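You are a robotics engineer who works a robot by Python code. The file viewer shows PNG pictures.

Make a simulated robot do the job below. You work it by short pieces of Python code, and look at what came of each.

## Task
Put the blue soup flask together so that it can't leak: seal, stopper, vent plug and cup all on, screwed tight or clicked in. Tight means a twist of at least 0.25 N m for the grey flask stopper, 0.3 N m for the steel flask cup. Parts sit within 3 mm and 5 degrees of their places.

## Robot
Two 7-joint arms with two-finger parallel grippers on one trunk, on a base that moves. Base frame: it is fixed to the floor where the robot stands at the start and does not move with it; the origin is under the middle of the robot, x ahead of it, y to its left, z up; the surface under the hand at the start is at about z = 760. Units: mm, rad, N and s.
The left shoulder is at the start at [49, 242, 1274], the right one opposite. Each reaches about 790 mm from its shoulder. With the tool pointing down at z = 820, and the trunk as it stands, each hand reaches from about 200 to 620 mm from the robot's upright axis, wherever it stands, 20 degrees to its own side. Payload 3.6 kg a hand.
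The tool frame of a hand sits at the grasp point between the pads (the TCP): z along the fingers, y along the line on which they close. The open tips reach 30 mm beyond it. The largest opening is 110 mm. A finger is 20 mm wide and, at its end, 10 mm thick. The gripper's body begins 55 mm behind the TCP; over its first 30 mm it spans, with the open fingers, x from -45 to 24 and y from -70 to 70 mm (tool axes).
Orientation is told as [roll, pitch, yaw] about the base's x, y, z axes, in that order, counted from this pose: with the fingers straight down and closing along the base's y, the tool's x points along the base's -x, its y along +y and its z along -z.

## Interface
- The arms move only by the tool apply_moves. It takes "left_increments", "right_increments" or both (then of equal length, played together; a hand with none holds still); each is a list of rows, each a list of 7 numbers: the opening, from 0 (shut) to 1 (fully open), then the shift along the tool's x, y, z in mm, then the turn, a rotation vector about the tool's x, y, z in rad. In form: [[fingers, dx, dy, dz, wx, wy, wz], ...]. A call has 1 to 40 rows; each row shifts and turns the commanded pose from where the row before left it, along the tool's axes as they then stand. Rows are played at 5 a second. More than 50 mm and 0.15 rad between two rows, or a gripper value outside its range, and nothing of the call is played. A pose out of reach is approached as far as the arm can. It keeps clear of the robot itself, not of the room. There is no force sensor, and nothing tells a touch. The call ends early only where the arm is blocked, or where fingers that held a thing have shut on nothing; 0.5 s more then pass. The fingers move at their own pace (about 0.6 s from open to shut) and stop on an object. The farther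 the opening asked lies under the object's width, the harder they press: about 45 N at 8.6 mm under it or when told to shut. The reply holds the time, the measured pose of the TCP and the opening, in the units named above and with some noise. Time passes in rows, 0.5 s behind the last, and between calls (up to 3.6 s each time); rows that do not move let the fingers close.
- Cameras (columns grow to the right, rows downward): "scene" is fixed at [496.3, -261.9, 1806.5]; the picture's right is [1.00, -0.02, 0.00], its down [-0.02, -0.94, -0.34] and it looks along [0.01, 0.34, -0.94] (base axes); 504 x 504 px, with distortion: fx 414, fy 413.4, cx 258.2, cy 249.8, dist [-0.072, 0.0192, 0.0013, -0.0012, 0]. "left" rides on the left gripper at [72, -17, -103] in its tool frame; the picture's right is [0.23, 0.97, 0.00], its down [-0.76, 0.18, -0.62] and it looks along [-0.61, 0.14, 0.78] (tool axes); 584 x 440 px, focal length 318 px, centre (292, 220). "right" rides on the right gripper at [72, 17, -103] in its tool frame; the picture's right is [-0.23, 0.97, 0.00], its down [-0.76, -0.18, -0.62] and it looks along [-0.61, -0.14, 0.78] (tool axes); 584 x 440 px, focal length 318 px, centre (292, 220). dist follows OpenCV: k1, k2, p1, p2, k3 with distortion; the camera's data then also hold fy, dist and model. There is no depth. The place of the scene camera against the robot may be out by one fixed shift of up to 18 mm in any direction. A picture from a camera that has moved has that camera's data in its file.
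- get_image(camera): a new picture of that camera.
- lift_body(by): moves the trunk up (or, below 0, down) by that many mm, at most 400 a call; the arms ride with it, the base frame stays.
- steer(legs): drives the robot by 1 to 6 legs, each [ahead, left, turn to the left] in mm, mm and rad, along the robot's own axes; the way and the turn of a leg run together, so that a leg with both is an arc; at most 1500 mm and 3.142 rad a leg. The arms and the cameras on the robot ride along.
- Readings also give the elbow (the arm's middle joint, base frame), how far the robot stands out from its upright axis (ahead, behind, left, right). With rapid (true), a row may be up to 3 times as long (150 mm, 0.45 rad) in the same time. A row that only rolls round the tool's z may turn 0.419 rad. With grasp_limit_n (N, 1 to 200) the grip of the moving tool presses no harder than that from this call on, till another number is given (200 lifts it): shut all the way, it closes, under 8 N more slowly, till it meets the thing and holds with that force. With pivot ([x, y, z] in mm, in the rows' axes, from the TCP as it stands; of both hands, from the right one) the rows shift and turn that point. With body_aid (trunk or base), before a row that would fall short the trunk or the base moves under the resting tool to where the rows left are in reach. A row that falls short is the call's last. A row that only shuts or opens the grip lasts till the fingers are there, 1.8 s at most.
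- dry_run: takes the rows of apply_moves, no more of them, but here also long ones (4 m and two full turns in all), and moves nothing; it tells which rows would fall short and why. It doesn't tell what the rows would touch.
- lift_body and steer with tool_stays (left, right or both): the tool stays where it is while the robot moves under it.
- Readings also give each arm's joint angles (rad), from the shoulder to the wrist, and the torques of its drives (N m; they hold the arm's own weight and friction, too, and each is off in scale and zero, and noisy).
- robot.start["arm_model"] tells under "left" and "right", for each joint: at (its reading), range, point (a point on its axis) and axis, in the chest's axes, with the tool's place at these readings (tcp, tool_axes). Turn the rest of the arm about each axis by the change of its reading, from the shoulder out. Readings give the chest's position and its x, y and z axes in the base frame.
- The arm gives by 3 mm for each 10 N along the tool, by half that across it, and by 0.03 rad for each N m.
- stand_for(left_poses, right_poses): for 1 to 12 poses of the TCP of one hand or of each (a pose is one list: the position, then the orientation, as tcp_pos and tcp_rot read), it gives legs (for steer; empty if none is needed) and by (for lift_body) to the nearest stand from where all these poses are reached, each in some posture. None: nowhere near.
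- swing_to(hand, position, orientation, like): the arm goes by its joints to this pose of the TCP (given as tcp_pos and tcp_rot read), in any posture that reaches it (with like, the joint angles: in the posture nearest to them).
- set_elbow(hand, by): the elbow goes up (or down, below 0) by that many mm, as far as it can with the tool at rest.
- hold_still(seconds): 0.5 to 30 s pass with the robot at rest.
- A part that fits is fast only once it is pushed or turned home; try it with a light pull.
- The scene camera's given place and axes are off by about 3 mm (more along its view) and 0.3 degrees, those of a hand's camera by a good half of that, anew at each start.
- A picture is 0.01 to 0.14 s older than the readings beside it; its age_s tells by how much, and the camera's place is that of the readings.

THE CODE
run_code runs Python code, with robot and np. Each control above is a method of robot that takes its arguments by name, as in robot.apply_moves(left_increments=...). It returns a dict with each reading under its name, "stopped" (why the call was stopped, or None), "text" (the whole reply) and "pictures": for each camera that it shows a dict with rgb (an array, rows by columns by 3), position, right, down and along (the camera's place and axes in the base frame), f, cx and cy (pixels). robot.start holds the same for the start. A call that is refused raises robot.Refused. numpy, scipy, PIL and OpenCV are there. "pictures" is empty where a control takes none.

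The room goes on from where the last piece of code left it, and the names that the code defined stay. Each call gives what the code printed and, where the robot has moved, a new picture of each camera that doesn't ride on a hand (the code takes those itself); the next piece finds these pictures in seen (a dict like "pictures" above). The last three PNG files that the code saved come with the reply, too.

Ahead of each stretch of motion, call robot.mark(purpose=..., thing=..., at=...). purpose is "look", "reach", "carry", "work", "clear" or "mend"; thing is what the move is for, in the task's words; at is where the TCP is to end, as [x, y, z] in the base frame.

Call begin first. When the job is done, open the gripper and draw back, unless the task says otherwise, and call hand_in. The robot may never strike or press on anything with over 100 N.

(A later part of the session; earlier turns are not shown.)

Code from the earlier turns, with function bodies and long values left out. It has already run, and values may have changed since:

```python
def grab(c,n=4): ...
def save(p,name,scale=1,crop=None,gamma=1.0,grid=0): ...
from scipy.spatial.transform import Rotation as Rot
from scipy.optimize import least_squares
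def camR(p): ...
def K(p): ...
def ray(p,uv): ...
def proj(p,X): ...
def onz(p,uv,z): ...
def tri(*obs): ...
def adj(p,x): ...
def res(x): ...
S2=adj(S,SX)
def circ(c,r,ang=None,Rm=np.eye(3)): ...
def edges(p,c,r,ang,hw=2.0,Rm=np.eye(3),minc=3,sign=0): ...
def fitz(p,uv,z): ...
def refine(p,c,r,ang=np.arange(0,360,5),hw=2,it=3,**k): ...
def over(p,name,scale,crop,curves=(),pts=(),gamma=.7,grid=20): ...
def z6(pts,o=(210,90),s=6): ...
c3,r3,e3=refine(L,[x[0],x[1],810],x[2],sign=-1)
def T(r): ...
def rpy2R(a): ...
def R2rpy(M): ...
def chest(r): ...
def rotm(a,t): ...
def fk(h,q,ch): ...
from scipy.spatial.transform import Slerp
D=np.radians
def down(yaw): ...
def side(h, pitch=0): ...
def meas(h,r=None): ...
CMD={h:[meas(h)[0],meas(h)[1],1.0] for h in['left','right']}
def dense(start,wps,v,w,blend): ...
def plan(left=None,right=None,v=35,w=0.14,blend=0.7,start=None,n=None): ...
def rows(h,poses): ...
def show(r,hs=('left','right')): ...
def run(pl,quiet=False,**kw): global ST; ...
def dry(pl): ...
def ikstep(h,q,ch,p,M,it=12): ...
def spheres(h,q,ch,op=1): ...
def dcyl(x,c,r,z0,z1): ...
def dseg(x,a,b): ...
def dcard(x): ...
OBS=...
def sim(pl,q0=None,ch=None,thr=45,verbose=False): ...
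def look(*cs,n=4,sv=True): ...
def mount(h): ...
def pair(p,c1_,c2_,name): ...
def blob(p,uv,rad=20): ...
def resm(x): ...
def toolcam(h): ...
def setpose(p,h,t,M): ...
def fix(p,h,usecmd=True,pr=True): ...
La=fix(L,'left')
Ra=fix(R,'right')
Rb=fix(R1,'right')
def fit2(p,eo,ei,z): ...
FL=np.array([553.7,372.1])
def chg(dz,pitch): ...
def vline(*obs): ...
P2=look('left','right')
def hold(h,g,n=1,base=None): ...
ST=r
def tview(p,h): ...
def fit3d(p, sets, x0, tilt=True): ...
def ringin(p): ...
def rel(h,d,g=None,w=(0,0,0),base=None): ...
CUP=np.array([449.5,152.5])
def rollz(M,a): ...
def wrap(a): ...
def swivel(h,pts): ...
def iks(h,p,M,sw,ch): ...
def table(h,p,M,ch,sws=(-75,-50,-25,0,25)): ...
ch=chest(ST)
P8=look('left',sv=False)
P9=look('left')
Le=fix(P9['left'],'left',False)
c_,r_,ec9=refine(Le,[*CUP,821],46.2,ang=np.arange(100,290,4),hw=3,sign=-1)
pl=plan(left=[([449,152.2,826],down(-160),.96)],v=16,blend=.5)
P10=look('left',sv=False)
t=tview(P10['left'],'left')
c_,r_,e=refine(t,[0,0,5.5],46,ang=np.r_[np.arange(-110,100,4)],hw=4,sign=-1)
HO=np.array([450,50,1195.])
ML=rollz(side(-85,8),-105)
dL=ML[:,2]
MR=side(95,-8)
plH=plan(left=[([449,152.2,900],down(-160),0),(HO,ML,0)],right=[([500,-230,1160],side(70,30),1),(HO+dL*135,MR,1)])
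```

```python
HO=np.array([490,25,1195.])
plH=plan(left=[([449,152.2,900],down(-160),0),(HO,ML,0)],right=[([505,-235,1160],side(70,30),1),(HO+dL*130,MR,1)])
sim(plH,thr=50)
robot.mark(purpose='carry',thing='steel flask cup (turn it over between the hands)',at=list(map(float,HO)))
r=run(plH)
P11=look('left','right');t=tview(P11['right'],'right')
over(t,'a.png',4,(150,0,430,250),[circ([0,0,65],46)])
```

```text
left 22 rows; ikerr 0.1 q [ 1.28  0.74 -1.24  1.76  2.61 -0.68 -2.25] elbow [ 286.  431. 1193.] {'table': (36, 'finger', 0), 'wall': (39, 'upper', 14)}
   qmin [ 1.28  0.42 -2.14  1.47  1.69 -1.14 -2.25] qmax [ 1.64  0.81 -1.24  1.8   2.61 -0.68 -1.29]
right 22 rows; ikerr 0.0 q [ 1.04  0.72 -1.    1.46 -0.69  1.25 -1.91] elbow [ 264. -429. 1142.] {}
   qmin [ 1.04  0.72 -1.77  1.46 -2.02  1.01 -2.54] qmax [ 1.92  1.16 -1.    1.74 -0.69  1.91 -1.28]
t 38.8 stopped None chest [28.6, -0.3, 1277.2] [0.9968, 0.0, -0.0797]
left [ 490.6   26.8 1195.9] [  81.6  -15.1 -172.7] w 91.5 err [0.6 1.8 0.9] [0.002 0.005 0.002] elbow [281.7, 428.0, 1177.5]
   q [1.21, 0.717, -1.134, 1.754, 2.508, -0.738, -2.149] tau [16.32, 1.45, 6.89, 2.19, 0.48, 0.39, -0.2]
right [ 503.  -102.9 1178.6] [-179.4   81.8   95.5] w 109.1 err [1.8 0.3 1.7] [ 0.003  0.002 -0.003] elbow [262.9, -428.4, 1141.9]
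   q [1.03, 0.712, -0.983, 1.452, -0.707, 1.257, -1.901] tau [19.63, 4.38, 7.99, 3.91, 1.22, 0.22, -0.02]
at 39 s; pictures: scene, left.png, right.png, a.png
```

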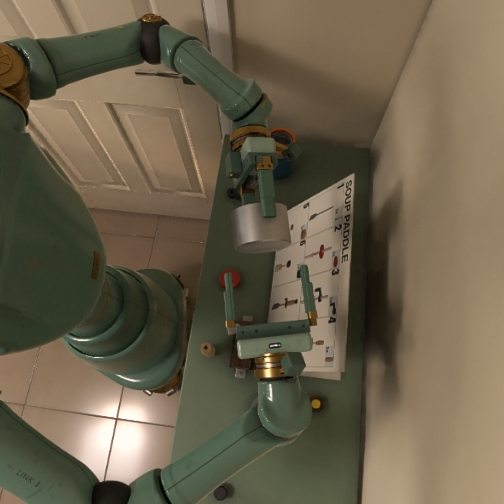

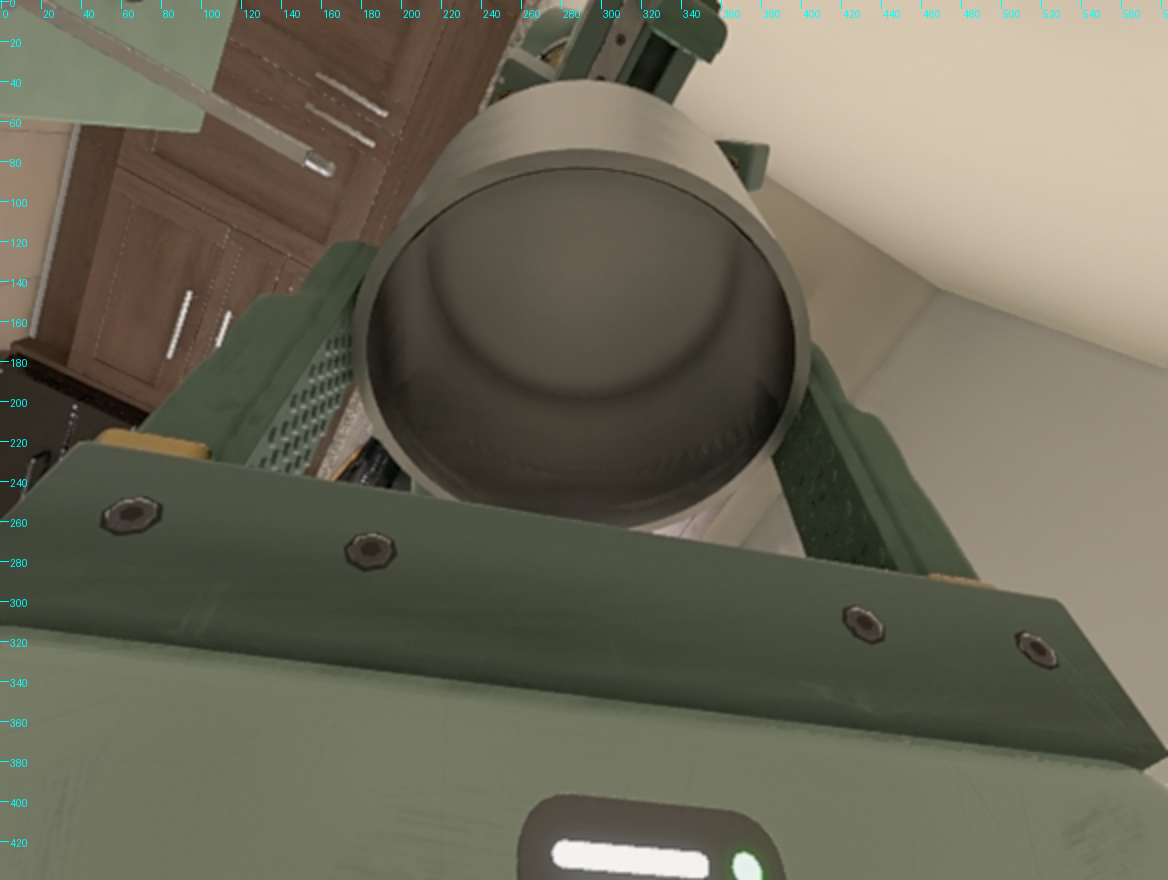

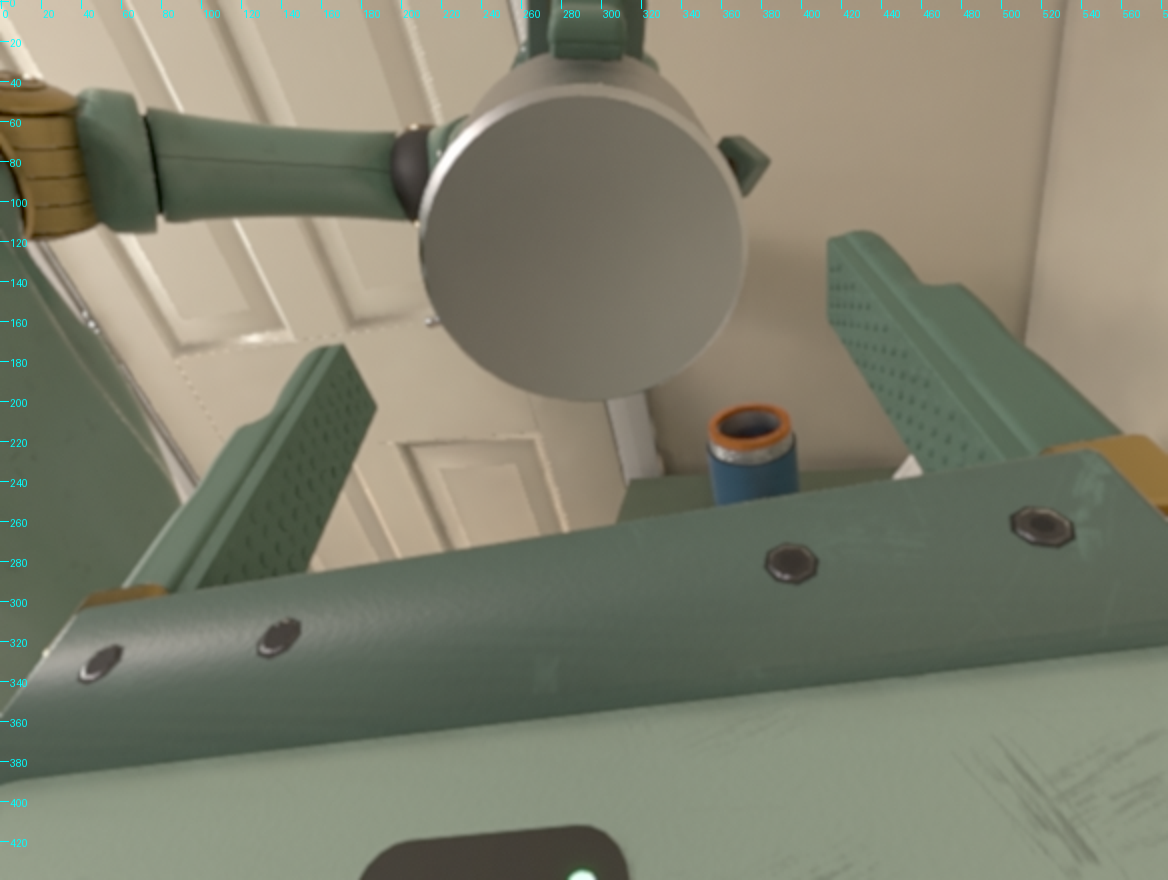

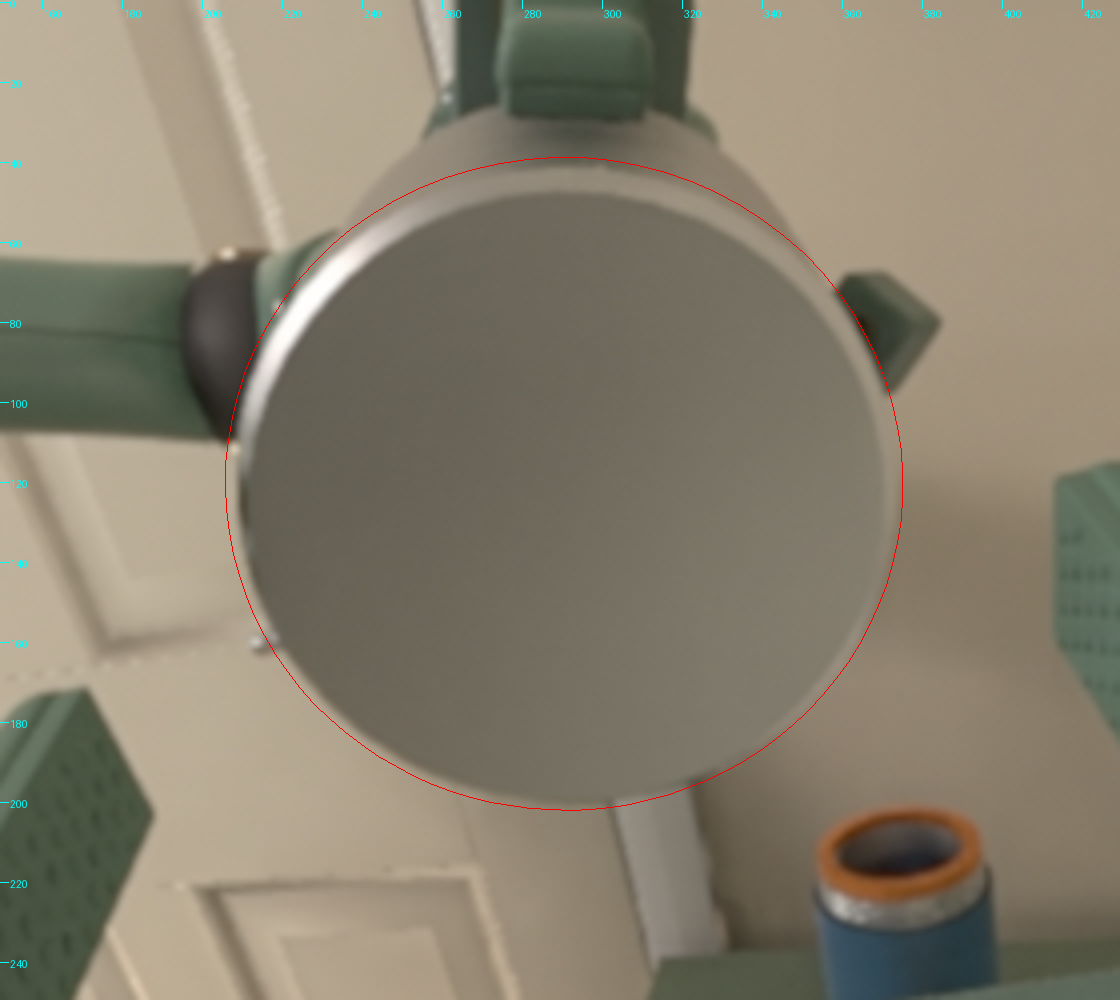

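```python
Lf=fix(P11['left'],'left',False);Rf=fix(P11['right'],'right',False)
print('rod top',tri((Lf,(164,84)),(Ra,(235,168))))
print('frame/wall',vline((Rf,(324,212)),(Rf,(331,235)),(S2,(237.5,130)),(S2,(228.5,5)),(La,(449,58)),(La,(583,135))),'handle end',tri((Rf,(213,160)),(S2,(135.5,72))))
CMD['left'][0]=Lf['T'][0].copy();CMD['right'][0]=Rf['T'][0].copy()
tg=rel('right',[-.5,0.3,62],.97)
robot.mark(purpose='reach',thing='steel flask cup (take it by its base)',at=list(map(float,tg[0])))
pl=plan(right=[tg],v=18,blend=.5);pl['right']+=hold('right',0,1,pl['right'][-1])
r=run(pl,grasp_limit_n=28)
assert 86<r['right_width']<95
r=run({'left':hold('left',1,1)});show(r,['right'])
# plan next: right sets the cup down mouth-down, left swings to a side grasp on the flask
CUP2=np.array([372,-297.])
OBS['hook']=lambda x:min(dcyl(x,(417,284),16,760,772),dcyl(x,(450,265),10,760,795))
def jpath(h,qs,ch,n):
    o=[]
    for a,b in zip(qs[:-1],qs[1:]):
        for s in np.linspace(0,1,n+1)[1:]:
            p,M,_,_=fk(h,np.array(a)*(1-s)+np.array(b)*s,ch);o.append((p,M,1))
    return o
hd=22;u=np.array([np.cos(D(hd)),np.sin(D(hd)),0]);pre=np.r_[FL,835]-u*100
table('left',pre,side(hd),chest(ST))
wl=[rel('left',[0,0,-45],1),([440,170,1040],Rot.from_rotvec([D(-30),0,0]).as_matrix()@down(-175),1),([420,300,890],side(hd+6,45),1),(pre,side(hd),1)]
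pl=plan(left=wl);sim(pl,verbose=True);dry(pl)
```

```text
left pose est [array([ 491.2,   25.5, 1195. ]), array([ 490.6,   26.8, 1195.9])] [array([  81.58,  -15.05, -172.78]), array([  81.59,  -15.13, -172.69])]
right pose est [array([ 503.4, -102.3, 1178.3]), array([ 503. , -102.9, 1178.6])] [array([-179.62,   81.97,   95.26]), array([-179.39,   81.82,   95.45])]
rod top (array([ 448.594, -144.123, 1077.578]), [array([-1.1,  0.6]), array([-0.7,  3.1])])
frame/wall [437.992 501.024] handle end (array([ 198.243,  490.065, 1020.763]), [array([-0.8,  0.4]), array([ 0.8, -0.4])])
t 41.3 stopped None chest [28.6, -0.3, 1277.2] [0.9968, 0.0, -0.0797]
right [ 496.1  -42.5 1184.7] [-178.8   82.    96.1] w 91.3 err [-2.  -1.1 -1.9] [-0.001  0.003 -0.001] elbow [279.7, -398.7, 1134.7]
   q [1.045, 0.607, -1.005, 1.503, -0.723, 1.087, -1.796] tau [20.64, 2.61, 8.35, 4.51, 1.29, 0.25, -0.03]
t 41.9 stopped None chest [28.6, -0.3, 1277.2] [0.9968, 0.0, -0.0797]
left [ 490.1   26.9 1195.6] [  81.7  -14.7 -172.9] w 110.2 err [-0.8  0.7  0.1] [ 0.001 -0.003 -0.   ] elbow [284.3, 426.9, 1177.6]
   q [1.204, 0.717, -1.129, 1.758, 2.505, -0.737, -2.157] tau [15.53, 2.29, 6.61, 2.37, 0.38, 0.3, -0.23]
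t 41.9 stopped None chest [28.6, -0.3, 1277.2] [0.9968, 0.0, -0.0797]
right [ 495.9  -42.5 1184.9] [-178.8   81.9   96.3] w 91.2 err [-2.2 -1.1 -1.7] [0.001 0.003 0.002] elbow [279.7, -398.7, 1134.7]
   q [1.045, 0.607, -1.005, 1.503, -0.723, 1.089, -1.796] tau [20.56, 1.79, 8.26, 4.04, 1.24, 0.19, -0.06]
  sw -75 [-0.08  0.14 -0.12  1.37] [-1.87 -0.69 -0.69] [0.91 0.69 2.1 ] [ 27. 283. 966.]
  sw -50 [ 0.    0.4  -0.49  1.37] [-1.36 -1.01 -0.71] [1.24 1.01 1.89] [ 51. 350. 982.]
  sw -25 [ 0.2   0.6  -0.93  1.37] [-0.94 -1.36 -0.57] [1.44 1.36 1.81] [  97.  398. 1009.]
  sw 0 [ 0.51  0.7  -1.46  1.37] [-0.51 -1.7  -0.32] [1.6  1.7  1.79] [ 158.  420. 1043.]
  sw 25 [ 0.84  0.65 -2.02  1.37] [-0.04 -2.    0.01] [1.78 2.   1.83] [ 221.  410. 1076.]
0 [ 491.   28. 1196.] [ 1.2   0.71 -1.13  1.75  2.51 -0.75 -2.16] [ 281.  426. 1177.]
1 [ 490.   39. 1197.] [ 1.19  0.74 -1.11  1.75  2.54 -0.77 -2.17] [ 276.  433. 1178.]
2 [ 487.   62. 1195.] [ 1.19  0.8  -1.1   1.77  2.58 -0.83 -2.17] [ 265.  447. 1182.]
3 [ 481.   82. 1180.] [ 1.21  0.85 -1.13  1.78  2.57 -0.91 -2.15] [ 257.  459. 1192.]
4 [ 474.   97. 1158.] [ 1.25  0.89 -1.19  1.79  2.51 -0.98 -2.11] [ 252.  467. 1202.]
5 [ 467.  112. 1135.] [ 1.29  0.92 -1.25  1.8   2.45 -1.04 -2.06] [ 249.  473. 1211.]
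6 [ 461.  126. 1111.] [ 1.33  0.94 -1.31  1.82  2.37 -1.11 -2.01] [ 247.  476. 1218.]
7 [ 454.  141. 1088.] [ 1.36  0.95 -1.37  1.84  2.29 -1.17 -1.96] [ 246.  478. 1223.]
8 [ 447.  155. 1064.] [ 1.38  0.96 -1.43  1.87  2.2  -1.23 -1.91] [ 245.  480. 1227.]
9 [ 441.  170. 1042.] [ 1.4   0.97 -1.48  1.91  2.07 -1.25 -1.84] [ 243.  482. 1228.]
10 [ 438.  185. 1023.] [ 1.4   1.   -1.53  1.97  1.9  -1.24 -1.74] [ 236.  487. 1228.]
11 [ 435.  201. 1004.] [ 1.38  1.03 -1.57  2.04  1.68 -1.22 -1.6 ] [ 227.  493. 1226.]
12 [433. 217. 986.] [ 1.35  1.05 -1.61  2.1   1.46 -1.23 -1.44] [ 220.  497. 1221.]
13 [430. 232. 968.] [ 1.31  1.06 -1.64  2.14  1.25 -1.27 -1.27] [ 216.  499. 1214.]
14 [428. 248. 950.] [ 1.25  1.05 -1.68  2.16  1.06 -1.35 -1.1 ] [ 213.  498. 1203.]
15 [426. 264. 932.] [ 1.19  1.03 -1.71  2.16  0.9  -1.45 -0.94] [ 211.  495. 1191.]
16 [423. 279. 914.] [ 1.12  1.01 -1.74  2.14  0.76 -1.56 -0.79] [ 211.  490. 1176.]
17 [422. 294. 897.] [ 1.06  0.97 -1.76  2.09  0.64 -1.67 -0.66] [ 210.  483. 1160.]
18 [425. 304. 884.] [ 0.99  0.94 -1.79  2.03  0.5  -1.73 -0.57] [ 208.  476. 1145.]
19 [432. 310. 874.] [ 0.95  0.91 -1.82  1.95  0.34 -1.77 -0.49] [ 207.  469. 1131.]
20 [439. 316. 865.] [ 0.9   0.87 -1.84  1.85  0.18 -1.8  -0.4 ] [ 206.  461. 1118.]
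21 [446. 322. 855.] [ 0.85  0.82 -1.86  1.73  0.05 -1.83 -0.31] [ 205.  450. 1103.]
22 [453. 328. 846.] [ 0.81  0.76 -1.87  1.59 -0.06 -1.87 -0.21] [ 205.  436. 1087.]
23 [458. 333. 838.] [ 0.77  0.71 -1.87  1.45 -0.14 -1.91 -0.13] [ 204.  423. 1074.]
24 [461. 334. 835.] [ 0.76  0.68 -1.87  1.38 -0.17 -1.92 -0.09] [ 204.  417. 1068.]
25 [461. 335. 835.] [ 0.75  0.68 -1.87  1.38 -0.17 -1.92 -0.09] [ 204.  416. 1067.]
left 26 rows; ikerr 0.0 q [ 0.75  0.68 -1.87  1.38 -0.17 -1.92 -0.09] elbow [ 204.  416. 1067.] {'wall': (-4, 'upper', 13), 'hook': (21, 'box', 25), 'handle': (45, 'upper', 23), 'table': (28, 'box', 25), 'flask': (44, 'finger', 25)}
   qmin [ 0.75  0.68 -1.87  1.38 -0.17 -1.92 -2.17] qmax [ 1.4   1.06 -1.1   2.16  2.58 -0.75 -0.09]
every row is in reach
at 42 s; pictures: scene
```

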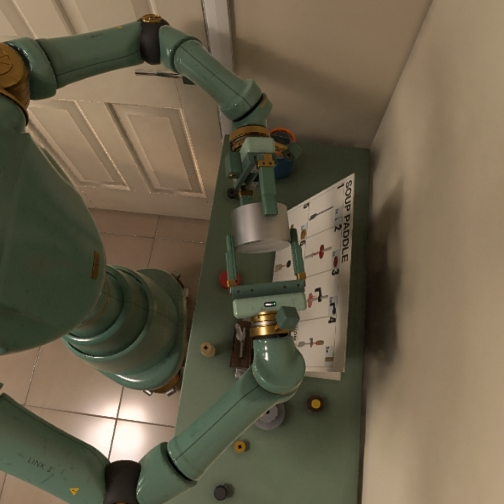

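```python
OBS['handle']=lambda x:min(dseg(x,(198,490,1021),(312,476,1021)),dseg(x,(320,530,1021),(312,476,1021)))-12
OBS['stopper']=lambda x:dcyl(x,(500.3,-298),42,760,801)
wl=[rel('left',[0,0,-25],1),([488,80,1010],Rot.from_rotvec([D(-30),0,0]).as_matrix()@down(-175),1),([480,175,885],side(15,58),1),([462,280,850],side(hd+5,18),1),(pre,side(hd),1)]
wr=[rel('right',[0,0,-45],0),([440,-290,1170],side(50,55),0),([385,-305,1010],down(-5),0),([*CUP2,870],down(-10),0)]
pl=plan(left=wl,right=wr);sim({'left':pl['left']},verbose=True);sim({'right':pl['right']},verbose=True);dry(pl)
```

```text
0 [ 491.   27. 1196.] [ 1.2   0.71 -1.13  1.74  2.51 -0.75 -2.16] [ 282.  425. 1177.]
1 [ 491.   30. 1196.] [ 1.2   0.72 -1.12  1.75  2.52 -0.75 -2.16] [ 280.  427. 1178.]
2 [ 490.   39. 1194.] [ 1.2   0.74 -1.12  1.75  2.53 -0.78 -2.16] [ 276.  433. 1179.]
3 [ 489.   49. 1185.] [ 1.21  0.77 -1.14  1.75  2.53 -0.82 -2.15] [ 273.  438. 1184.]
4 [ 489.   55. 1169.] [ 1.24  0.78 -1.18  1.74  2.5  -0.87 -2.13] [ 274.  441. 1190.]
5 [ 489.   58. 1150.] [ 1.28  0.78 -1.23  1.72  2.45 -0.91 -2.1 ] [ 277.  440. 1196.]
6 [ 488.   61. 1130.] [ 1.31  0.77 -1.29  1.71  2.4  -0.95 -2.07] [ 280.  438. 1202.]
7 [ 488.   64. 1111.] [ 1.34  0.76 -1.34  1.7   2.34 -0.99 -2.03] [ 284.  435. 1207.]
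8 [ 488.   68. 1091.] [ 1.37  0.74 -1.4   1.68  2.29 -1.03 -2.  ] [ 289.  431. 1211.]
9 [ 488.   71. 1071.] [ 1.39  0.72 -1.45  1.67  2.23 -1.06 -1.96] [ 294.  425. 1215.]
10 [ 488.   74. 1051.] [ 1.42  0.69 -1.5   1.66  2.17 -1.1  -1.92] [ 300.  419. 1218.]
11 [ 488.   77. 1032.] [ 1.43  0.67 -1.55  1.64  2.1  -1.12 -1.88] [ 305.  411. 1220.]
12 [ 488.   82. 1014.] [ 1.45  0.65 -1.6   1.65  2.02 -1.14 -1.83] [ 309.  407. 1222.]
13 [487.  91. 997.] [ 1.46  0.65 -1.65  1.68  1.9  -1.13 -1.75] [ 309.  406. 1223.]
14 [486. 101. 982.] [ 1.47  0.65 -1.7   1.72  1.76 -1.11 -1.65] [ 308.  408. 1224.]
15 [485. 112. 968.] [ 1.47  0.66 -1.75  1.76  1.61 -1.11 -1.53] [ 307.  410. 1224.]
16 [484. 123. 953.] [ 1.47  0.66 -1.8   1.79  1.47 -1.13 -1.4 ] [ 306.  410. 1221.]
17 [483. 134. 939.] [ 1.45  0.65 -1.83  1.82  1.33 -1.17 -1.27] [ 306.  409. 1216.]
18 [483. 145. 924.] [ 1.43  0.64 -1.87  1.83  1.22 -1.23 -1.15] [ 306.  406. 1209.]
19 [482. 156. 910.] [ 1.4   0.63 -1.9   1.84  1.11 -1.31 -1.04] [ 306.  402. 1201.]
20 [480. 167. 897.] [ 1.37  0.61 -1.93  1.83  1.02 -1.38 -0.93] [ 305.  399. 1191.]
21 [479. 180. 886.] [ 1.33  0.61 -1.96  1.83  0.92 -1.46 -0.82] [ 303.  397. 1181.]
22 [477. 193. 879.] [ 1.3   0.61 -1.98  1.84  0.83 -1.54 -0.72] [ 298.  399. 1172.]
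23 [474. 207. 874.] [ 1.26  0.63 -2.    1.84  0.73 -1.61 -0.62] [ 291.  402. 1162.]
24 [472. 221. 870.] [ 1.21  0.63 -2.01  1.84  0.64 -1.69 -0.53] [ 285.  405. 1152.]
25 [470. 235. 865.] [ 1.17  0.64 -2.02  1.81  0.55 -1.76 -0.44] [ 277.  407. 1141.]
26 [467. 250. 860.] [ 1.12  0.64 -2.03  1.78  0.48 -1.84 -0.35] [ 270.  407. 1130.]
27 [465. 264. 855.] [ 1.07  0.64 -2.04  1.73  0.41 -1.91 -0.27] [ 262.  407. 1119.]
28 [463. 279. 851.] [ 1.02  0.64 -2.04  1.68  0.33 -1.96 -0.19] [ 255.  407. 1109.]
29 [462. 294. 846.] [ 0.98  0.64 -2.06  1.61  0.25 -1.99 -0.12] [ 248.  408. 1101.]
30 [461. 310. 842.] [ 0.95  0.64 -2.09  1.53  0.17 -2.02 -0.04] [ 242.  408. 1094.]
31 [461. 324. 838.] [ 0.92  0.64 -2.1   1.45  0.1  -2.03  0.02] [ 236.  407. 1088.]
32 [461. 332. 836.] [ 0.9   0.63 -2.11  1.4   0.06 -2.04  0.06] [ 233.  406. 1084.]
33 [461. 334. 835.] [ 0.9   0.63 -2.11  1.38  0.05 -2.05  0.08] [ 232.  405. 1082.]
34 [461. 335. 835.] [ 0.89  0.63 -2.11  1.38  0.05 -2.05  0.08] [ 232.  405. 1082.]
left 35 rows; ikerr 0.1 q [ 0.89  0.63 -2.11  1.38  0.05 -2.05  0.08] elbow [ 232.  405. 1082.] {'flask': (42, 'finger', 30), 'hook': (21, 'box', 34), 'handle': (41, 'upper', 34), 'table': (28, 'box', 33)}
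   qmin [ 0.89  0.61 -2.11  1.38  0.05 -2.05 -2.16] qmax [ 1.47  0.78 -1.12  1.84  2.53 -0.75  0.08]
0 [ 498.  -43. 1186.] [ 1.05  0.6  -1.    1.49 -0.73  1.1  -1.8 ] [ 280. -398. 1136.]
1 [ 499.  -54. 1185.] [ 1.04  0.62 -1.    1.48 -0.72  1.13 -1.82] [ 277. -404. 1137.]
2 [ 500.  -80. 1182.] [ 1.04  0.69 -0.99  1.5  -0.72  1.16 -1.82] [ 268. -421. 1141.]
3 [ 496. -104. 1179.] [ 1.05  0.79 -1.01  1.57 -0.74  1.11 -1.73] [ 253. -445. 1154.]
4 [ 490. -126. 1178.] [ 1.08  0.9  -1.04  1.67 -0.78  1.01 -1.59] [ 236. -471. 1173.]
5 [ 483. -147. 1177.] [ 1.14  1.   -1.09  1.76 -0.84  0.94 -1.43] [ 220. -492. 1195.]
6 [ 477. -168. 1176.] [ 1.21  1.1  -1.16  1.84 -0.94  0.9  -1.26] [ 203. -508. 1217.]
7 [ 471. -189. 1175.] [ 1.3   1.18 -1.22  1.9  -1.06  0.89 -1.09] [ 187. -520. 1236.]
8 [ 464. -210. 1174.] [ 1.39  1.24 -1.28  1.96 -1.21  0.92 -0.92] [ 173. -529. 1251.]
9 [ 458. -231. 1173.] [ 1.47  1.29 -1.32  2.01 -1.36  0.99 -0.77] [ 160. -534. 1262.]
10 [ 451. -252. 1172.] [ 1.53  1.33 -1.35  2.04 -1.52  1.09 -0.65] [ 150. -538. 1270.]
11 [ 445. -273. 1170.] [ 1.59  1.35 -1.37  2.07 -1.65  1.21 -0.58] [ 143. -541. 1276.]
12 [ 440. -286. 1166.] [ 1.62  1.36 -1.38  2.08 -1.73  1.3  -0.6 ] [ 140. -542. 1278.]
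13 [ 436. -291. 1158.] [ 1.62  1.36 -1.4   2.07 -1.74  1.34 -0.73] [ 141. -541. 1278.]
14 [ 433. -292. 1148.] [ 1.61  1.35 -1.41  2.05 -1.72  1.36 -0.9 ] [ 143. -541. 1277.]
15 [ 429. -293. 1138.] [ 1.6   1.34 -1.43  2.04 -1.72  1.39 -1.06] [ 147. -540. 1276.]
16 [ 426. -294. 1129.] [ 1.6   1.33 -1.45  2.02 -1.72  1.42 -1.21] [ 150. -538. 1274.]
17 [ 422. -295. 1119.] [ 1.6   1.32 -1.47  2.01 -1.73  1.46 -1.36] [ 155. -537. 1273.]
18 [ 419. -296. 1109.] [ 1.6   1.3  -1.49  2.   -1.75  1.49 -1.5 ] [ 159. -535. 1272.]
19 [ 416. -297. 1099.] [ 1.6   1.28 -1.51  1.99 -1.78  1.52 -1.64] [ 164. -533. 1272.]
20 [ 412. -298. 1089.] [ 1.6   1.27 -1.54  1.99 -1.81  1.54 -1.77] [ 168. -531. 1271.]
21 [ 409. -298. 1079.] [ 1.6   1.25 -1.57  1.99 -1.84  1.57 -1.89] [ 173. -529. 1270.]
22 [ 405. -299. 1070.] [ 1.6   1.24 -1.59  2.   -1.88  1.59 -2.01] [ 177. -527. 1269.]
23 [ 402. -300. 1060.] [ 1.61  1.22 -1.62  2.01 -1.93  1.61 -2.12] [ 181. -526. 1269.]
24 [ 399. -301. 1050.] [ 1.61  1.21 -1.65  2.02 -1.97  1.62 -2.22] [ 185. -524. 1268.]
25 [ 395. -302. 1040.] [ 1.61  1.2  -1.69  2.03 -2.02  1.62 -2.32] [ 189. -522. 1267.]
26 [ 392. -303. 1030.] [ 1.62  1.18 -1.72  2.05 -2.08  1.63 -2.41] [ 192. -520. 1267.]
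27 [ 389. -304. 1020.] [ 1.62  1.17 -1.76  2.07 -2.13  1.63 -2.5 ] [ 196. -518. 1266.]
28 [ 385. -304. 1005.] [ 1.6   1.16 -1.79  2.08 -2.19  1.6  -2.55] [ 199. -517. 1262.]
29 [ 382. -303.  978.] [ 1.54  1.14 -1.81  2.07 -2.23  1.54 -2.52] [ 202. -514. 1252.]
30 [ 379. -301.  944.] [ 1.46  1.11 -1.83  2.04 -2.27  1.46 -2.45] [ 207. -509. 1238.]
31 [ 376. -299.  910.] [ 1.39  1.08 -1.85  1.99 -2.31  1.38 -2.38] [ 212. -504. 1223.]
32 [ 373. -298.  883.] [ 1.32  1.05 -1.86  1.94 -2.33  1.31 -2.33] [ 216. -498. 1210.]
33 [ 372. -297.  871.] [ 1.29  1.03 -1.86  1.92 -2.34  1.29 -2.31] [ 217. -496. 1204.]
34 [ 372. -297.  870.] [ 1.29  1.03 -1.86  1.92 -2.34  1.28 -2.31] [ 218. -495. 1203.]
right 35 rows; ikerr 0.0 q [ 1.29  1.03 -1.86  1.92 -2.34  1.28 -2.31] elbow [ 218. -495. 1203.] {}
   qmin [ 1.04  0.6  -1.86  1.48 -2.34  0.89 -2.55] qmax [ 1.62  1.36 -0.99  2.08 -0.72  1.63 -0.58]
every row is in reach
at 42 s; pictures: scene
```

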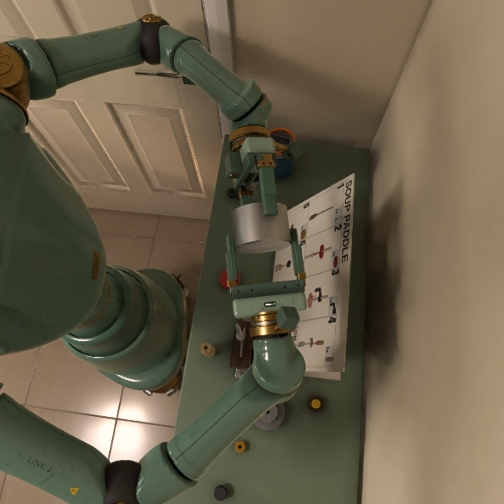

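```python
def mid(A,B,s=.5): return Slerp([0,1],Rot.from_matrix([A,B]))(s).as_matrix()
wr=[rel('right',[0,0,-50],0)+[28],([440,-300,1165],mid(MR,down(-10),.55),0,20),([378,-300,1000],down(-10),0,18),([*CUP2,850],down(-10),0,18)]
pl=plan(left=wl,right=wr);sim(pl)
print([round((b[0]-a[0])@dL) for a,b in zip(pl['left'][:6],pl['right'][:6])],[round(np.linalg.norm(np.cross(b[0]-a[0],dL)),1) for a,b in zip(pl['left'][:6],pl['right'][:6])])
print('cup-rod',min(OBS['rod'](a[0]+a[1][:,2]*35)-56 for a in pl['right']))
robot.mark(purpose='carry',thing='steel flask cup (park it mouth-down; its spot is needed for the flask)',at=[*CUP2,825])
r=run(pl)
P12=look('left','right');t=tview(P12['right'],'right')
c_,r_,e=refine(t,[0,0,5.5],45,ang=np.r_[np.arange(110,150,3),np.arange(215,275,3)],hw=4);print(fit3d(t,[(e,45,0)],[0,0,5],False))
```

```text
left 35 rows; ikerr 0.1 q [ 0.89  0.63 -2.11  1.38  0.05 -2.05  0.08] elbow [ 232.  405. 1082.] {'flask': (42, 'finger', 30), 'hook': (21, 'box', 34), 'handle': (41, 'upper', 34), 'table': (28, 'box', 33)}
   qmin [ 0.89  0.61 -2.11  1.38  0.05 -2.05 -2.16] qmax [ 1.47  0.78 -1.12  1.84  2.53 -0.75  0.08]
right 35 rows; ikerr 0.1 q [ 1.07  1.02 -1.64  1.87 -2.44  1.35 -2.39] elbow [ 204. -493. 1171.] {}
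   qmin [ 1.04  0.6  -1.64  1.37 -2.44  1.1  -2.78] qmax [ 1.53  1.16 -0.99  2.1  -0.72  2.16 -1.8 ]
[70, 83, 114, 146, 169, 188] [np.float64(1.5), np.float64(1.7), np.float64(4.3), np.float64(14.8), np.float64(33.5), np.float64(55.5)]
cup-rod 28.410640771492126
t 49.2 stopped None chest [29.6, -0.2, 1275.8] [0.9968, 0.0, -0.08]
left [458.2 335.7 833.9] [100.2  89.8 -57.6] w 110.2 err [-2.8  1.1 -1.1] [-0.002 -0.001  0.004] elbow [226.1, 411.0, 1080.5]
   q [0.88, 0.646, -2.089, 1.395, 0.031, -2.053, 0.066] tau [10.3, 3.63, 2.31, 1.75, -0.62, -1.01, -0.15]
right [ 368.7 -298.1  849.4] [ -0.1   0.1 -10.4] w 91.2 err [-3.3 -1.1 -0.6] [-0.001  0.002 -0.007] elbow [202.2, -496.8, 1170.3]
   q [1.056, 1.033, -1.616, 1.881, -2.447, 1.361, -2.382] tau [13.53, 6.08, 6.82, 3.38, 0.09, 0.02, -0.01]
fit [0.86  0.195 5.5  ] 44.21 sd 0.32 n 34
(array([-0.34 , -0.1  ,  7.375]), np.float64(0.086))
at 49 s; pictures: scene, left.png, right.png
```

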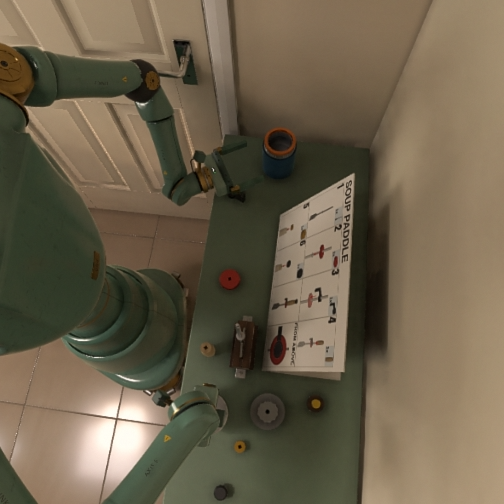

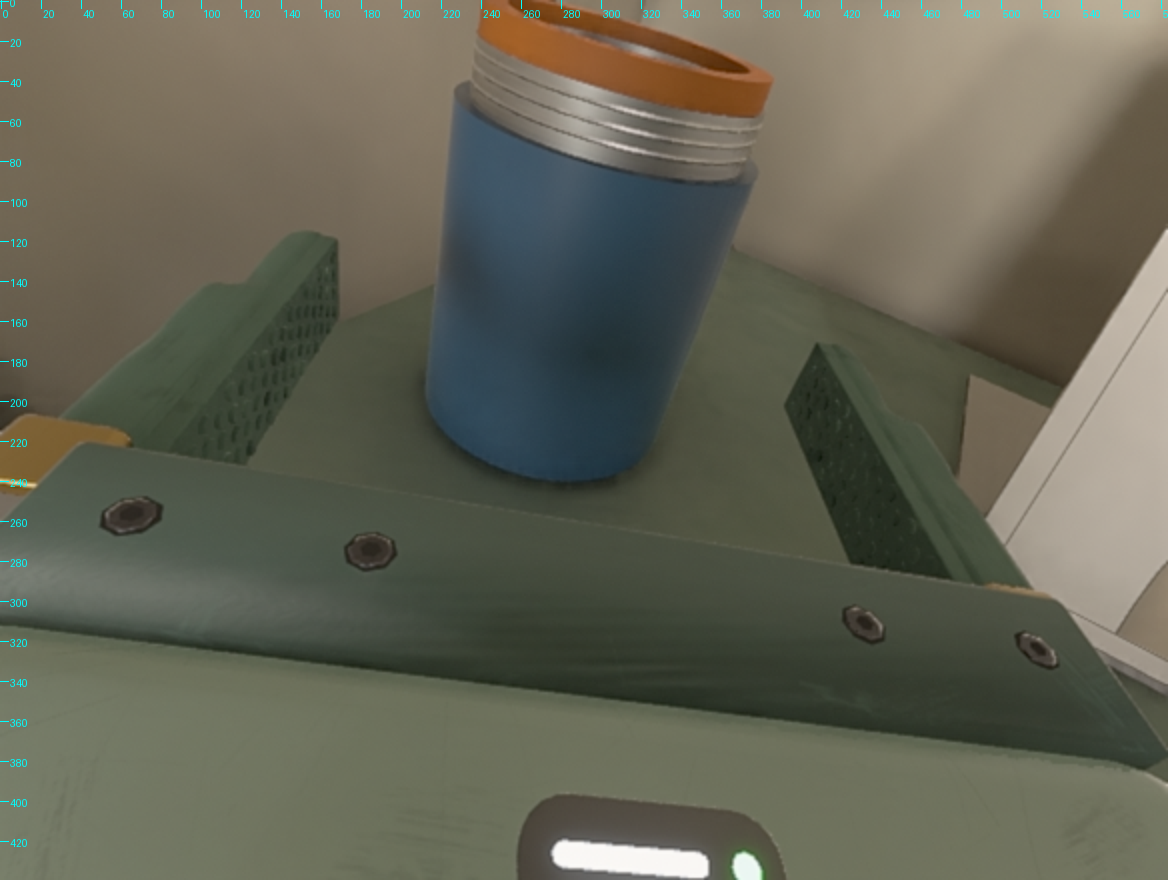

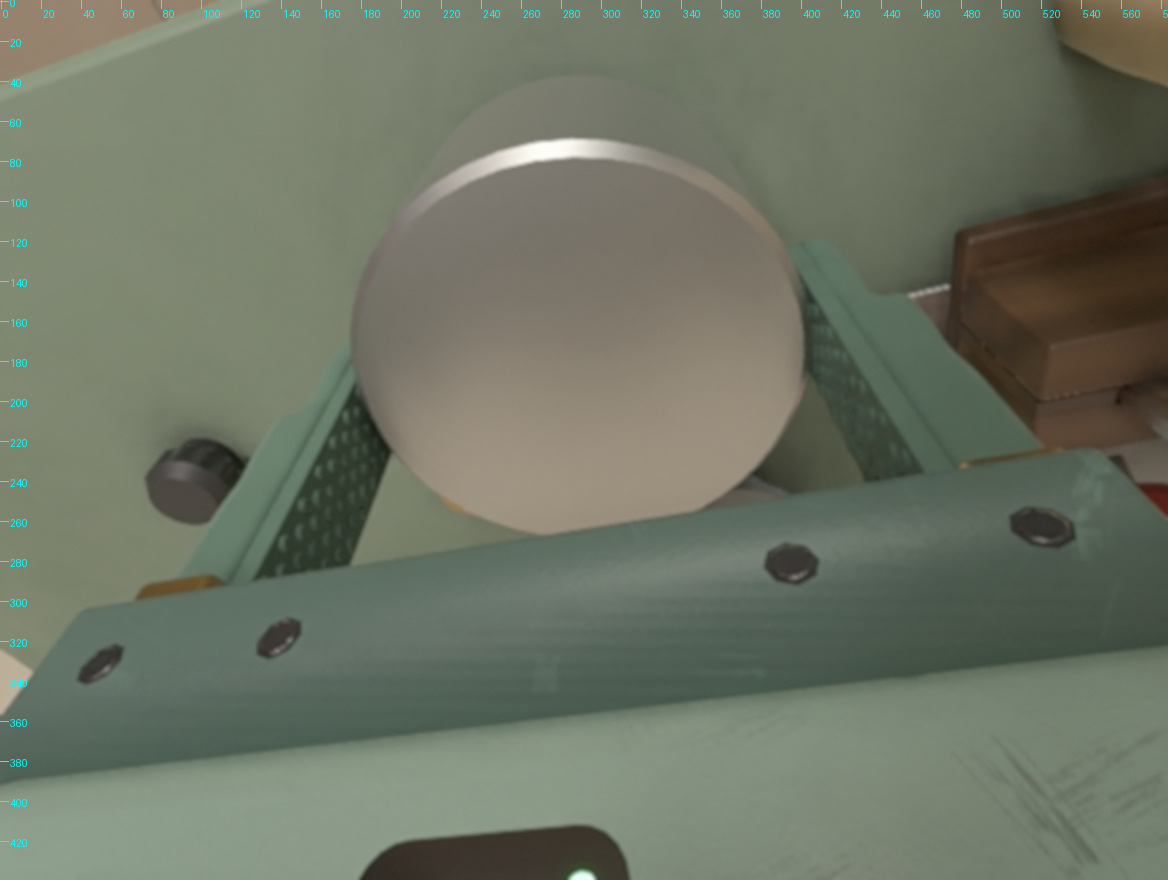

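```python
Lg=fix(P12['left'],'left',False);Rg=fix(P12['right'],'right',False)
CMD['left'][0]=Lg['T'][0].copy();CMD['right'][0]=Rg['T'][0].copy()
def flaskc(c,z0=760.): return [circ([c[0],c[1],z0+z],r_) for z,r_ in((0.5,45),(105.5,45),(120,41.5),(127,41),(127,34))]
over(Lg,'a.png',4.5,(190,0,410,250),flaskc(FL))
Rs=fix(P2['right'],'right',True)
print('stopper',tri((Rs,(302.3,103.7)),(Ra,(162,117.7)),(Rb,(297.5,38.3))))
x=fitz(Rs,[(303,26),(241,90),(364,90),(303,153)],783)[0];c_,r_,es=refine(Rs,[x[0],x[1],783],x[2]);c_,r_,es0=refine(Ra,c_,r_)
for z in(776,779,782,785):print(z,fitz(Rs,es,z)[0],fitz(Ra,es0,z)[0])
save(Rs,'b.png',7,(230,15,380,165),.8,10)
CUP2=CMD['right'][0][:2].copy()
pl=plan(right=[([*CUP2,824.8],CMD['right'][1],0)],v=8,blend=.6)
r=run(pl)
```

```text
left pose est [array([459. , 334.9, 835. ]), array([458.2, 335.7, 833.9])] [array([133.06,  89.85, -24.85]), array([100.15,  89.84, -57.64])]
right pose est [array([ 369.9, -298.6,  848.6]), array([ 368.7, -298.1,  849.4])] [array([  0.08,   0.05, -10.4 ]), array([ -0.06,   0.11, -10.43])]
right pose est [array([ 499.7, -306.8,  899.2]), array([ 500.4, -305.9,  900.4]), array([ 500.3, -305.6,  900. ])] [array([  0.05,   0.06, -29.61]), array([  0.11,  -0.06, -29.62]), array([  0. ,   0. , -29.7])]
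stopper (array([ 502.891, -298.07 ,  796.305]), [array([0.5, 0.1]), array([0.2, 0.1]), array([-0.4, -0.1])])
fit [ 503.04  -298.091  783.   ] 40.83 sd 0.14 n 72
fit [ 503.387 -297.249  783.   ] 41.06 sd 0.35 n 72
776 [ 504.819 -299.419   42.139] [ 505.26  -300.56    41.792]
779 [ 504.056 -298.85    41.577] [ 504.457 -299.141   41.478]
782 [ 503.294 -298.281   41.015] [ 503.654 -297.722   41.164]
785 [ 502.532 -297.712   40.454] [ 502.851 -296.303   40.851]
t 50.8 stopped None chest [29.2, 0.3, 1276.0] [0.9968, -0.0001, -0.0795]
right [ 368.4 -297.1  826.8] [  0.2   0.  -10.4] w 91.2 err [-0.9  1.2  2. ] [ 0.003 -0.001 -0.006] elbow [203.4, -488.7, 1159.3]
   q [1.012, 0.998, -1.621, 1.819, -2.454, 1.304, -2.372] tau [12.55, 5.12, 4.91, 2.34, -0.3, 0.13, 0.02]
at 51 s; pictures: scene, a.png, b.png
```

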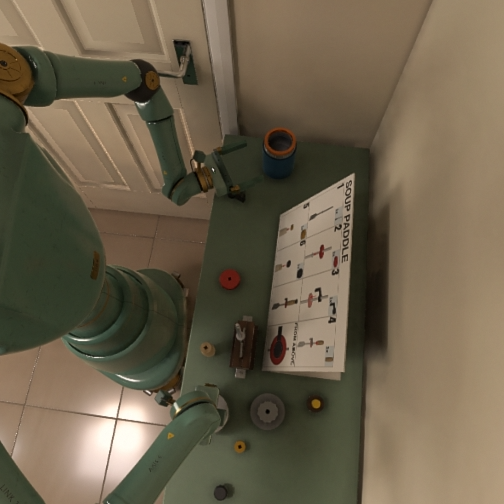

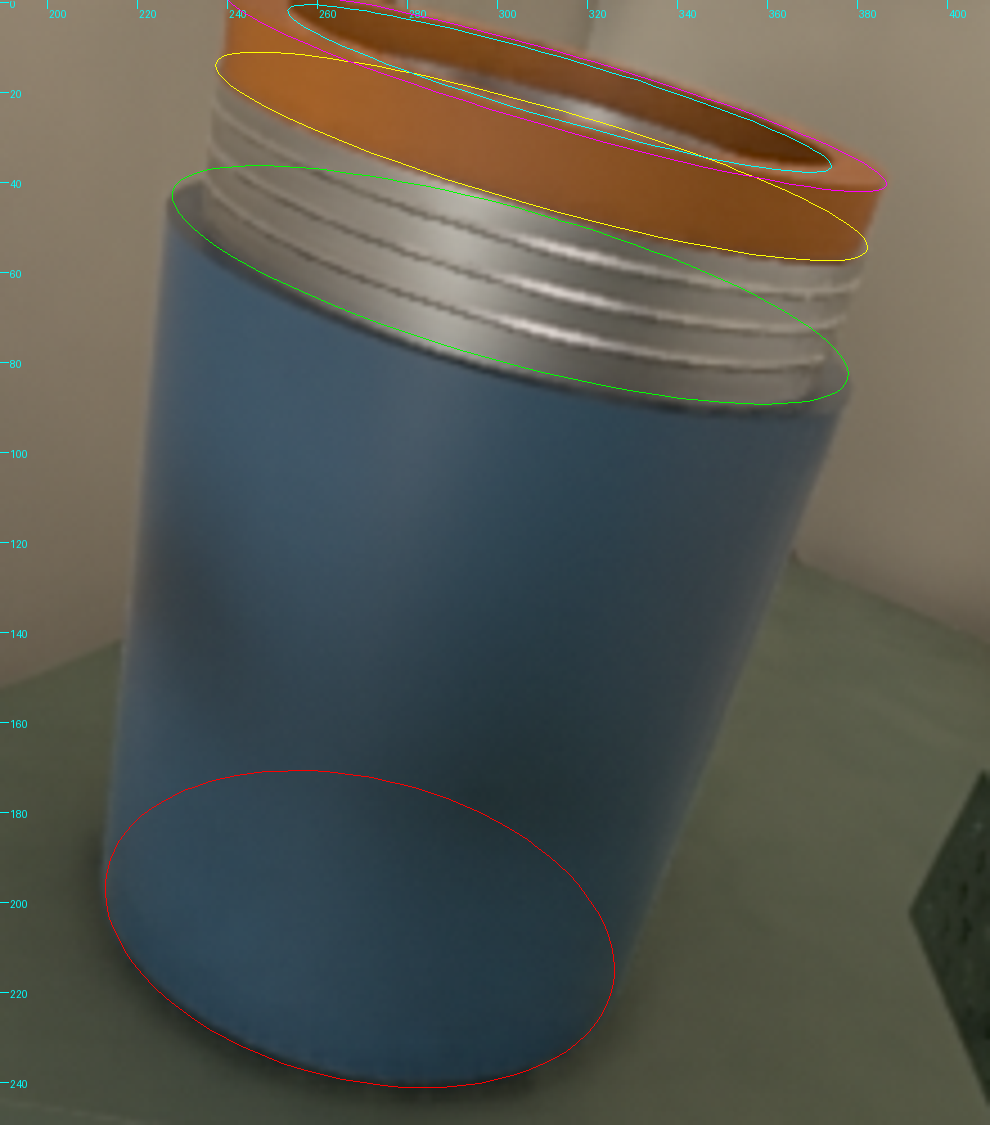

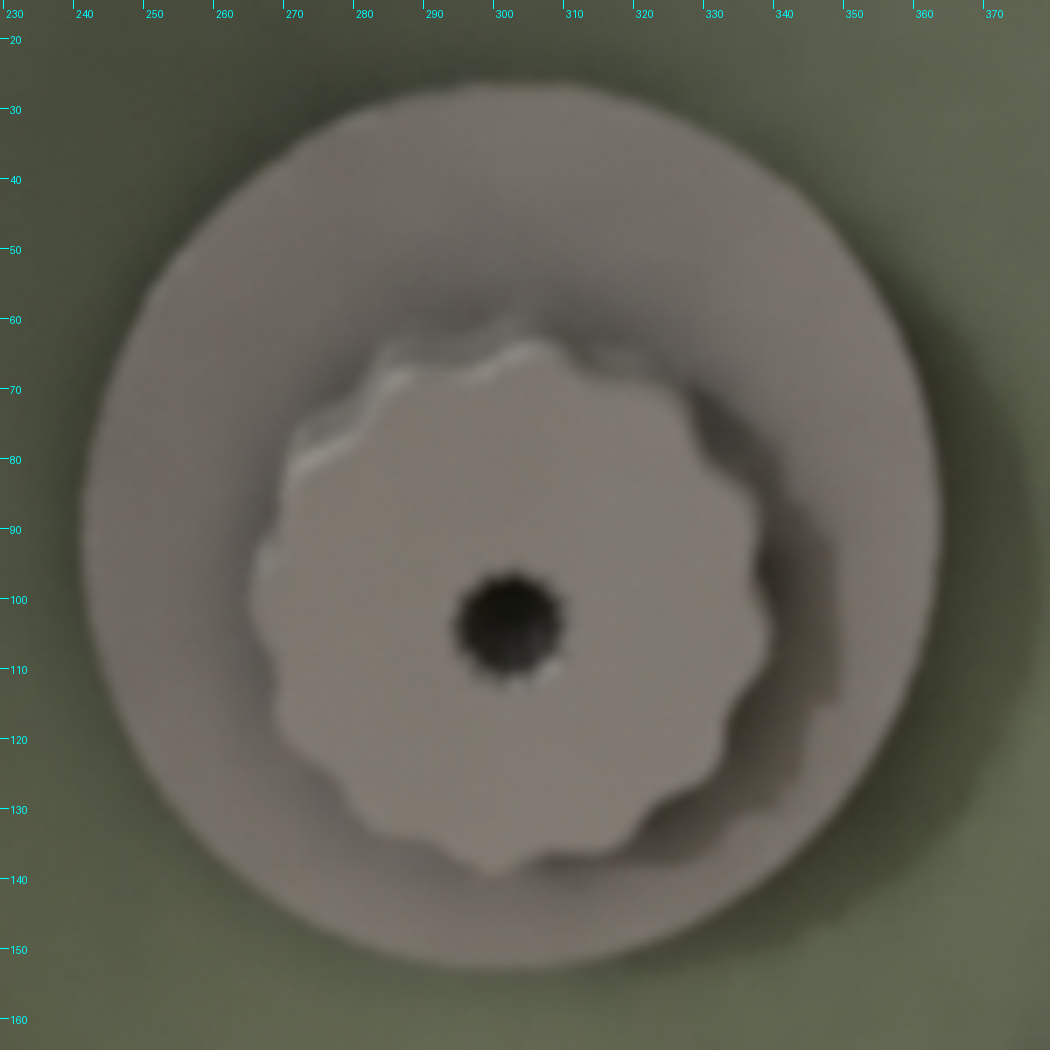

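```python
STP=np.array([503.,-298.1])
lob=onz(Rs,z6([(533,342),(675,385),(757,500),(773,635),(722,770),(622,845),(493,878),(372,830),(275,730),(250,595),(295,460),(395,372)],(230,15),7),796.5)[:,:2]-STP
an=np.degrees(np.arctan2(lob[:,1],lob[:,0]));print(an%30,np.linalg.norm(lob,axis=1))
la=np.degrees(np.angle(np.exp(1j*D(an*12)).mean()))/12;ys=(la+15)%30-60;print(la,ys)
OBS['cup']=lambda x:dcyl(x,(369,-297.5),46,760,821)
robot.mark(purpose='clear',thing='steel flask cup',at=[*CUP2,868])
run({'right':hold('right',1,1)},quiet=True)
robot.mark(purpose='reach',thing='grey flask stopper (right hand) and blue soup flask (left hand)',at=[*STP,814])
GL=np.r_[FL,834]-u*6
pl=plan(right=[([*CUP2,872],CMD['right'][1],1,20),([470,-298,875],down(ys),.85),([*STP,845],down(ys),.62,18)],left=[(GL,side(hd),1)]);sim(pl)
r=run(pl)
P13=look('left','right');Rh=fix(P13['right'],'right',False);Lh=fix(P13['left'],'left',False)
c_,r_,es13=refine(Rh,[*STP,782],41,hw=4,ang=np.arange(-150,60,4));c_,r_,eh13=refine(Rh,[*STP,796.5],4.6,hw=4,ang=np.arange(0,360,15))
c_,r_,eh2=refine(Rs,[*STP,796.5],4.6,hw=3,ang=np.arange(0,360,15))
for z in(779,782,785):print(z,fitz(Rs,es,z)[0],fitz(Ra,es0,z)[0],fitz(Rh,es13,z)[0])
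for z in(794,797,800):print(z,fitz(Rs,eh2,z)[0],fitz(Rh,eh13,z)[0])
```

```text
[14.54  14.194 14.898 15.551 13.485 14.957 13.828 12.994 10.589 10.341 10.487 13.34 ] [23.924 24.484 23.943 23.748 24.182 23.668 24.41  23.5   24.133 24.037 24.147 23.996]
13.293569100608062 -31.70643089939194
left 12 rows; ikerr 0.1 q [ 1.    0.53 -2.19  1.04 -0.   -1.69  0.04] elbow [ 263.  378. 1090.] {'handle': (37, 'upper', 0), 'hook': (11, 'body', 5), 'table': (24, 'wrist', 8), 'flask': (3, 'finger', 7), 'wall': (32, 'finger', 11)}
   qmin [ 0.88  0.53 -2.19  1.04 -0.   -2.05  0.04] qmax [ 1.    0.64 -2.09  1.39  0.03 -1.69  0.07]
right 12 rows; ikerr 0.1 q [ 1.13  0.72 -1.51  1.28 -2.28  1.41 -2.39] elbow [ 270. -425. 1150.] {'table': (35, 'finger', 0), 'cup': (2, 'finger', 0), 'stopper': (13, 'finger', 10), 'card': (36, 'body', 11)}
   qmin [ 1.01  0.72 -1.63  1.28 -2.46  1.3  -2.39] qmax [ 1.14  1.04 -1.51  1.9  -2.28  1.46 -2.31]
t 54.1 stopped None chest [30.0, 0.3, 1276.1] [0.9968, 0.0, -0.0802]
left [549.5 369.6 833.7] [  48.2   89.9 -109.6] w 110.2 err [ 1.4 -0.3 -0.3] [-0.002  0.001  0.004] elbow [262.2, 377.9, 1086.9]
   q [0.997, 0.527, -2.187, 1.044, -0.003, -1.684, 0.035] tau [13.87, 4.33, 2.33, -0.51, -0.49, -0.95, -0.22]
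right [ 505.6 -296.3  844.6] [  0.1   0.3 -31.9] w 68.9 err [ 2.6  1.8 -0.4] [ 0.003  0.004 -0.004] elbow [270.3, -423.0, 1149.7]
   q [1.134, 0.714, -1.511, 1.269, -2.271, 1.412, -2.389] tau [19.07, 4.37, 6.8, 2.28, 0.04, 0.0, 0.0]
right pose est [array([ 504.4, -298.2,  845.1]), array([ 505.6, -296.3,  844.6])] [array([  0.06,   0.18, -31.81]), array([  0.06,   0.29, -31.91])]
left pose est [array([548.4, 369.8, 833.8]), array([549.5, 369.6, 833.7])] [array([  34.95,   89.83, -122.86]), array([  48.19,   89.9 , -109.61])]
fit [ 504.647 -298.543  782.   ] 41.14 sd 0.41 n 46
fit [ 504.032 -298.252  796.5  ] 4.72 sd 0.38 n 24
fit [ 502.672 -298.279  796.5  ] 4.63 sd 0.15 n 24
779 [ 504.056 -298.85    41.577] [ 504.457 -299.141   41.478] [ 505.557 -299.5     41.892]
782 [ 503.294 -298.281   41.015] [ 503.654 -297.722   41.164] [ 504.647 -298.543   41.141]
785 [ 502.532 -297.712   40.454] [ 502.851 -296.303   40.851] [ 503.736 -297.586   40.39 ]
794 [ 503.344 -298.787    4.689] [ 504.854 -299.121    4.793]
797 [ 502.537 -298.178    4.621] [ 503.868 -298.078    4.7  ]
800 [ 501.73  -297.568    4.553] [ 502.882 -297.035    4.607]
at 54 s; pictures: scene, left.png, right.png
```

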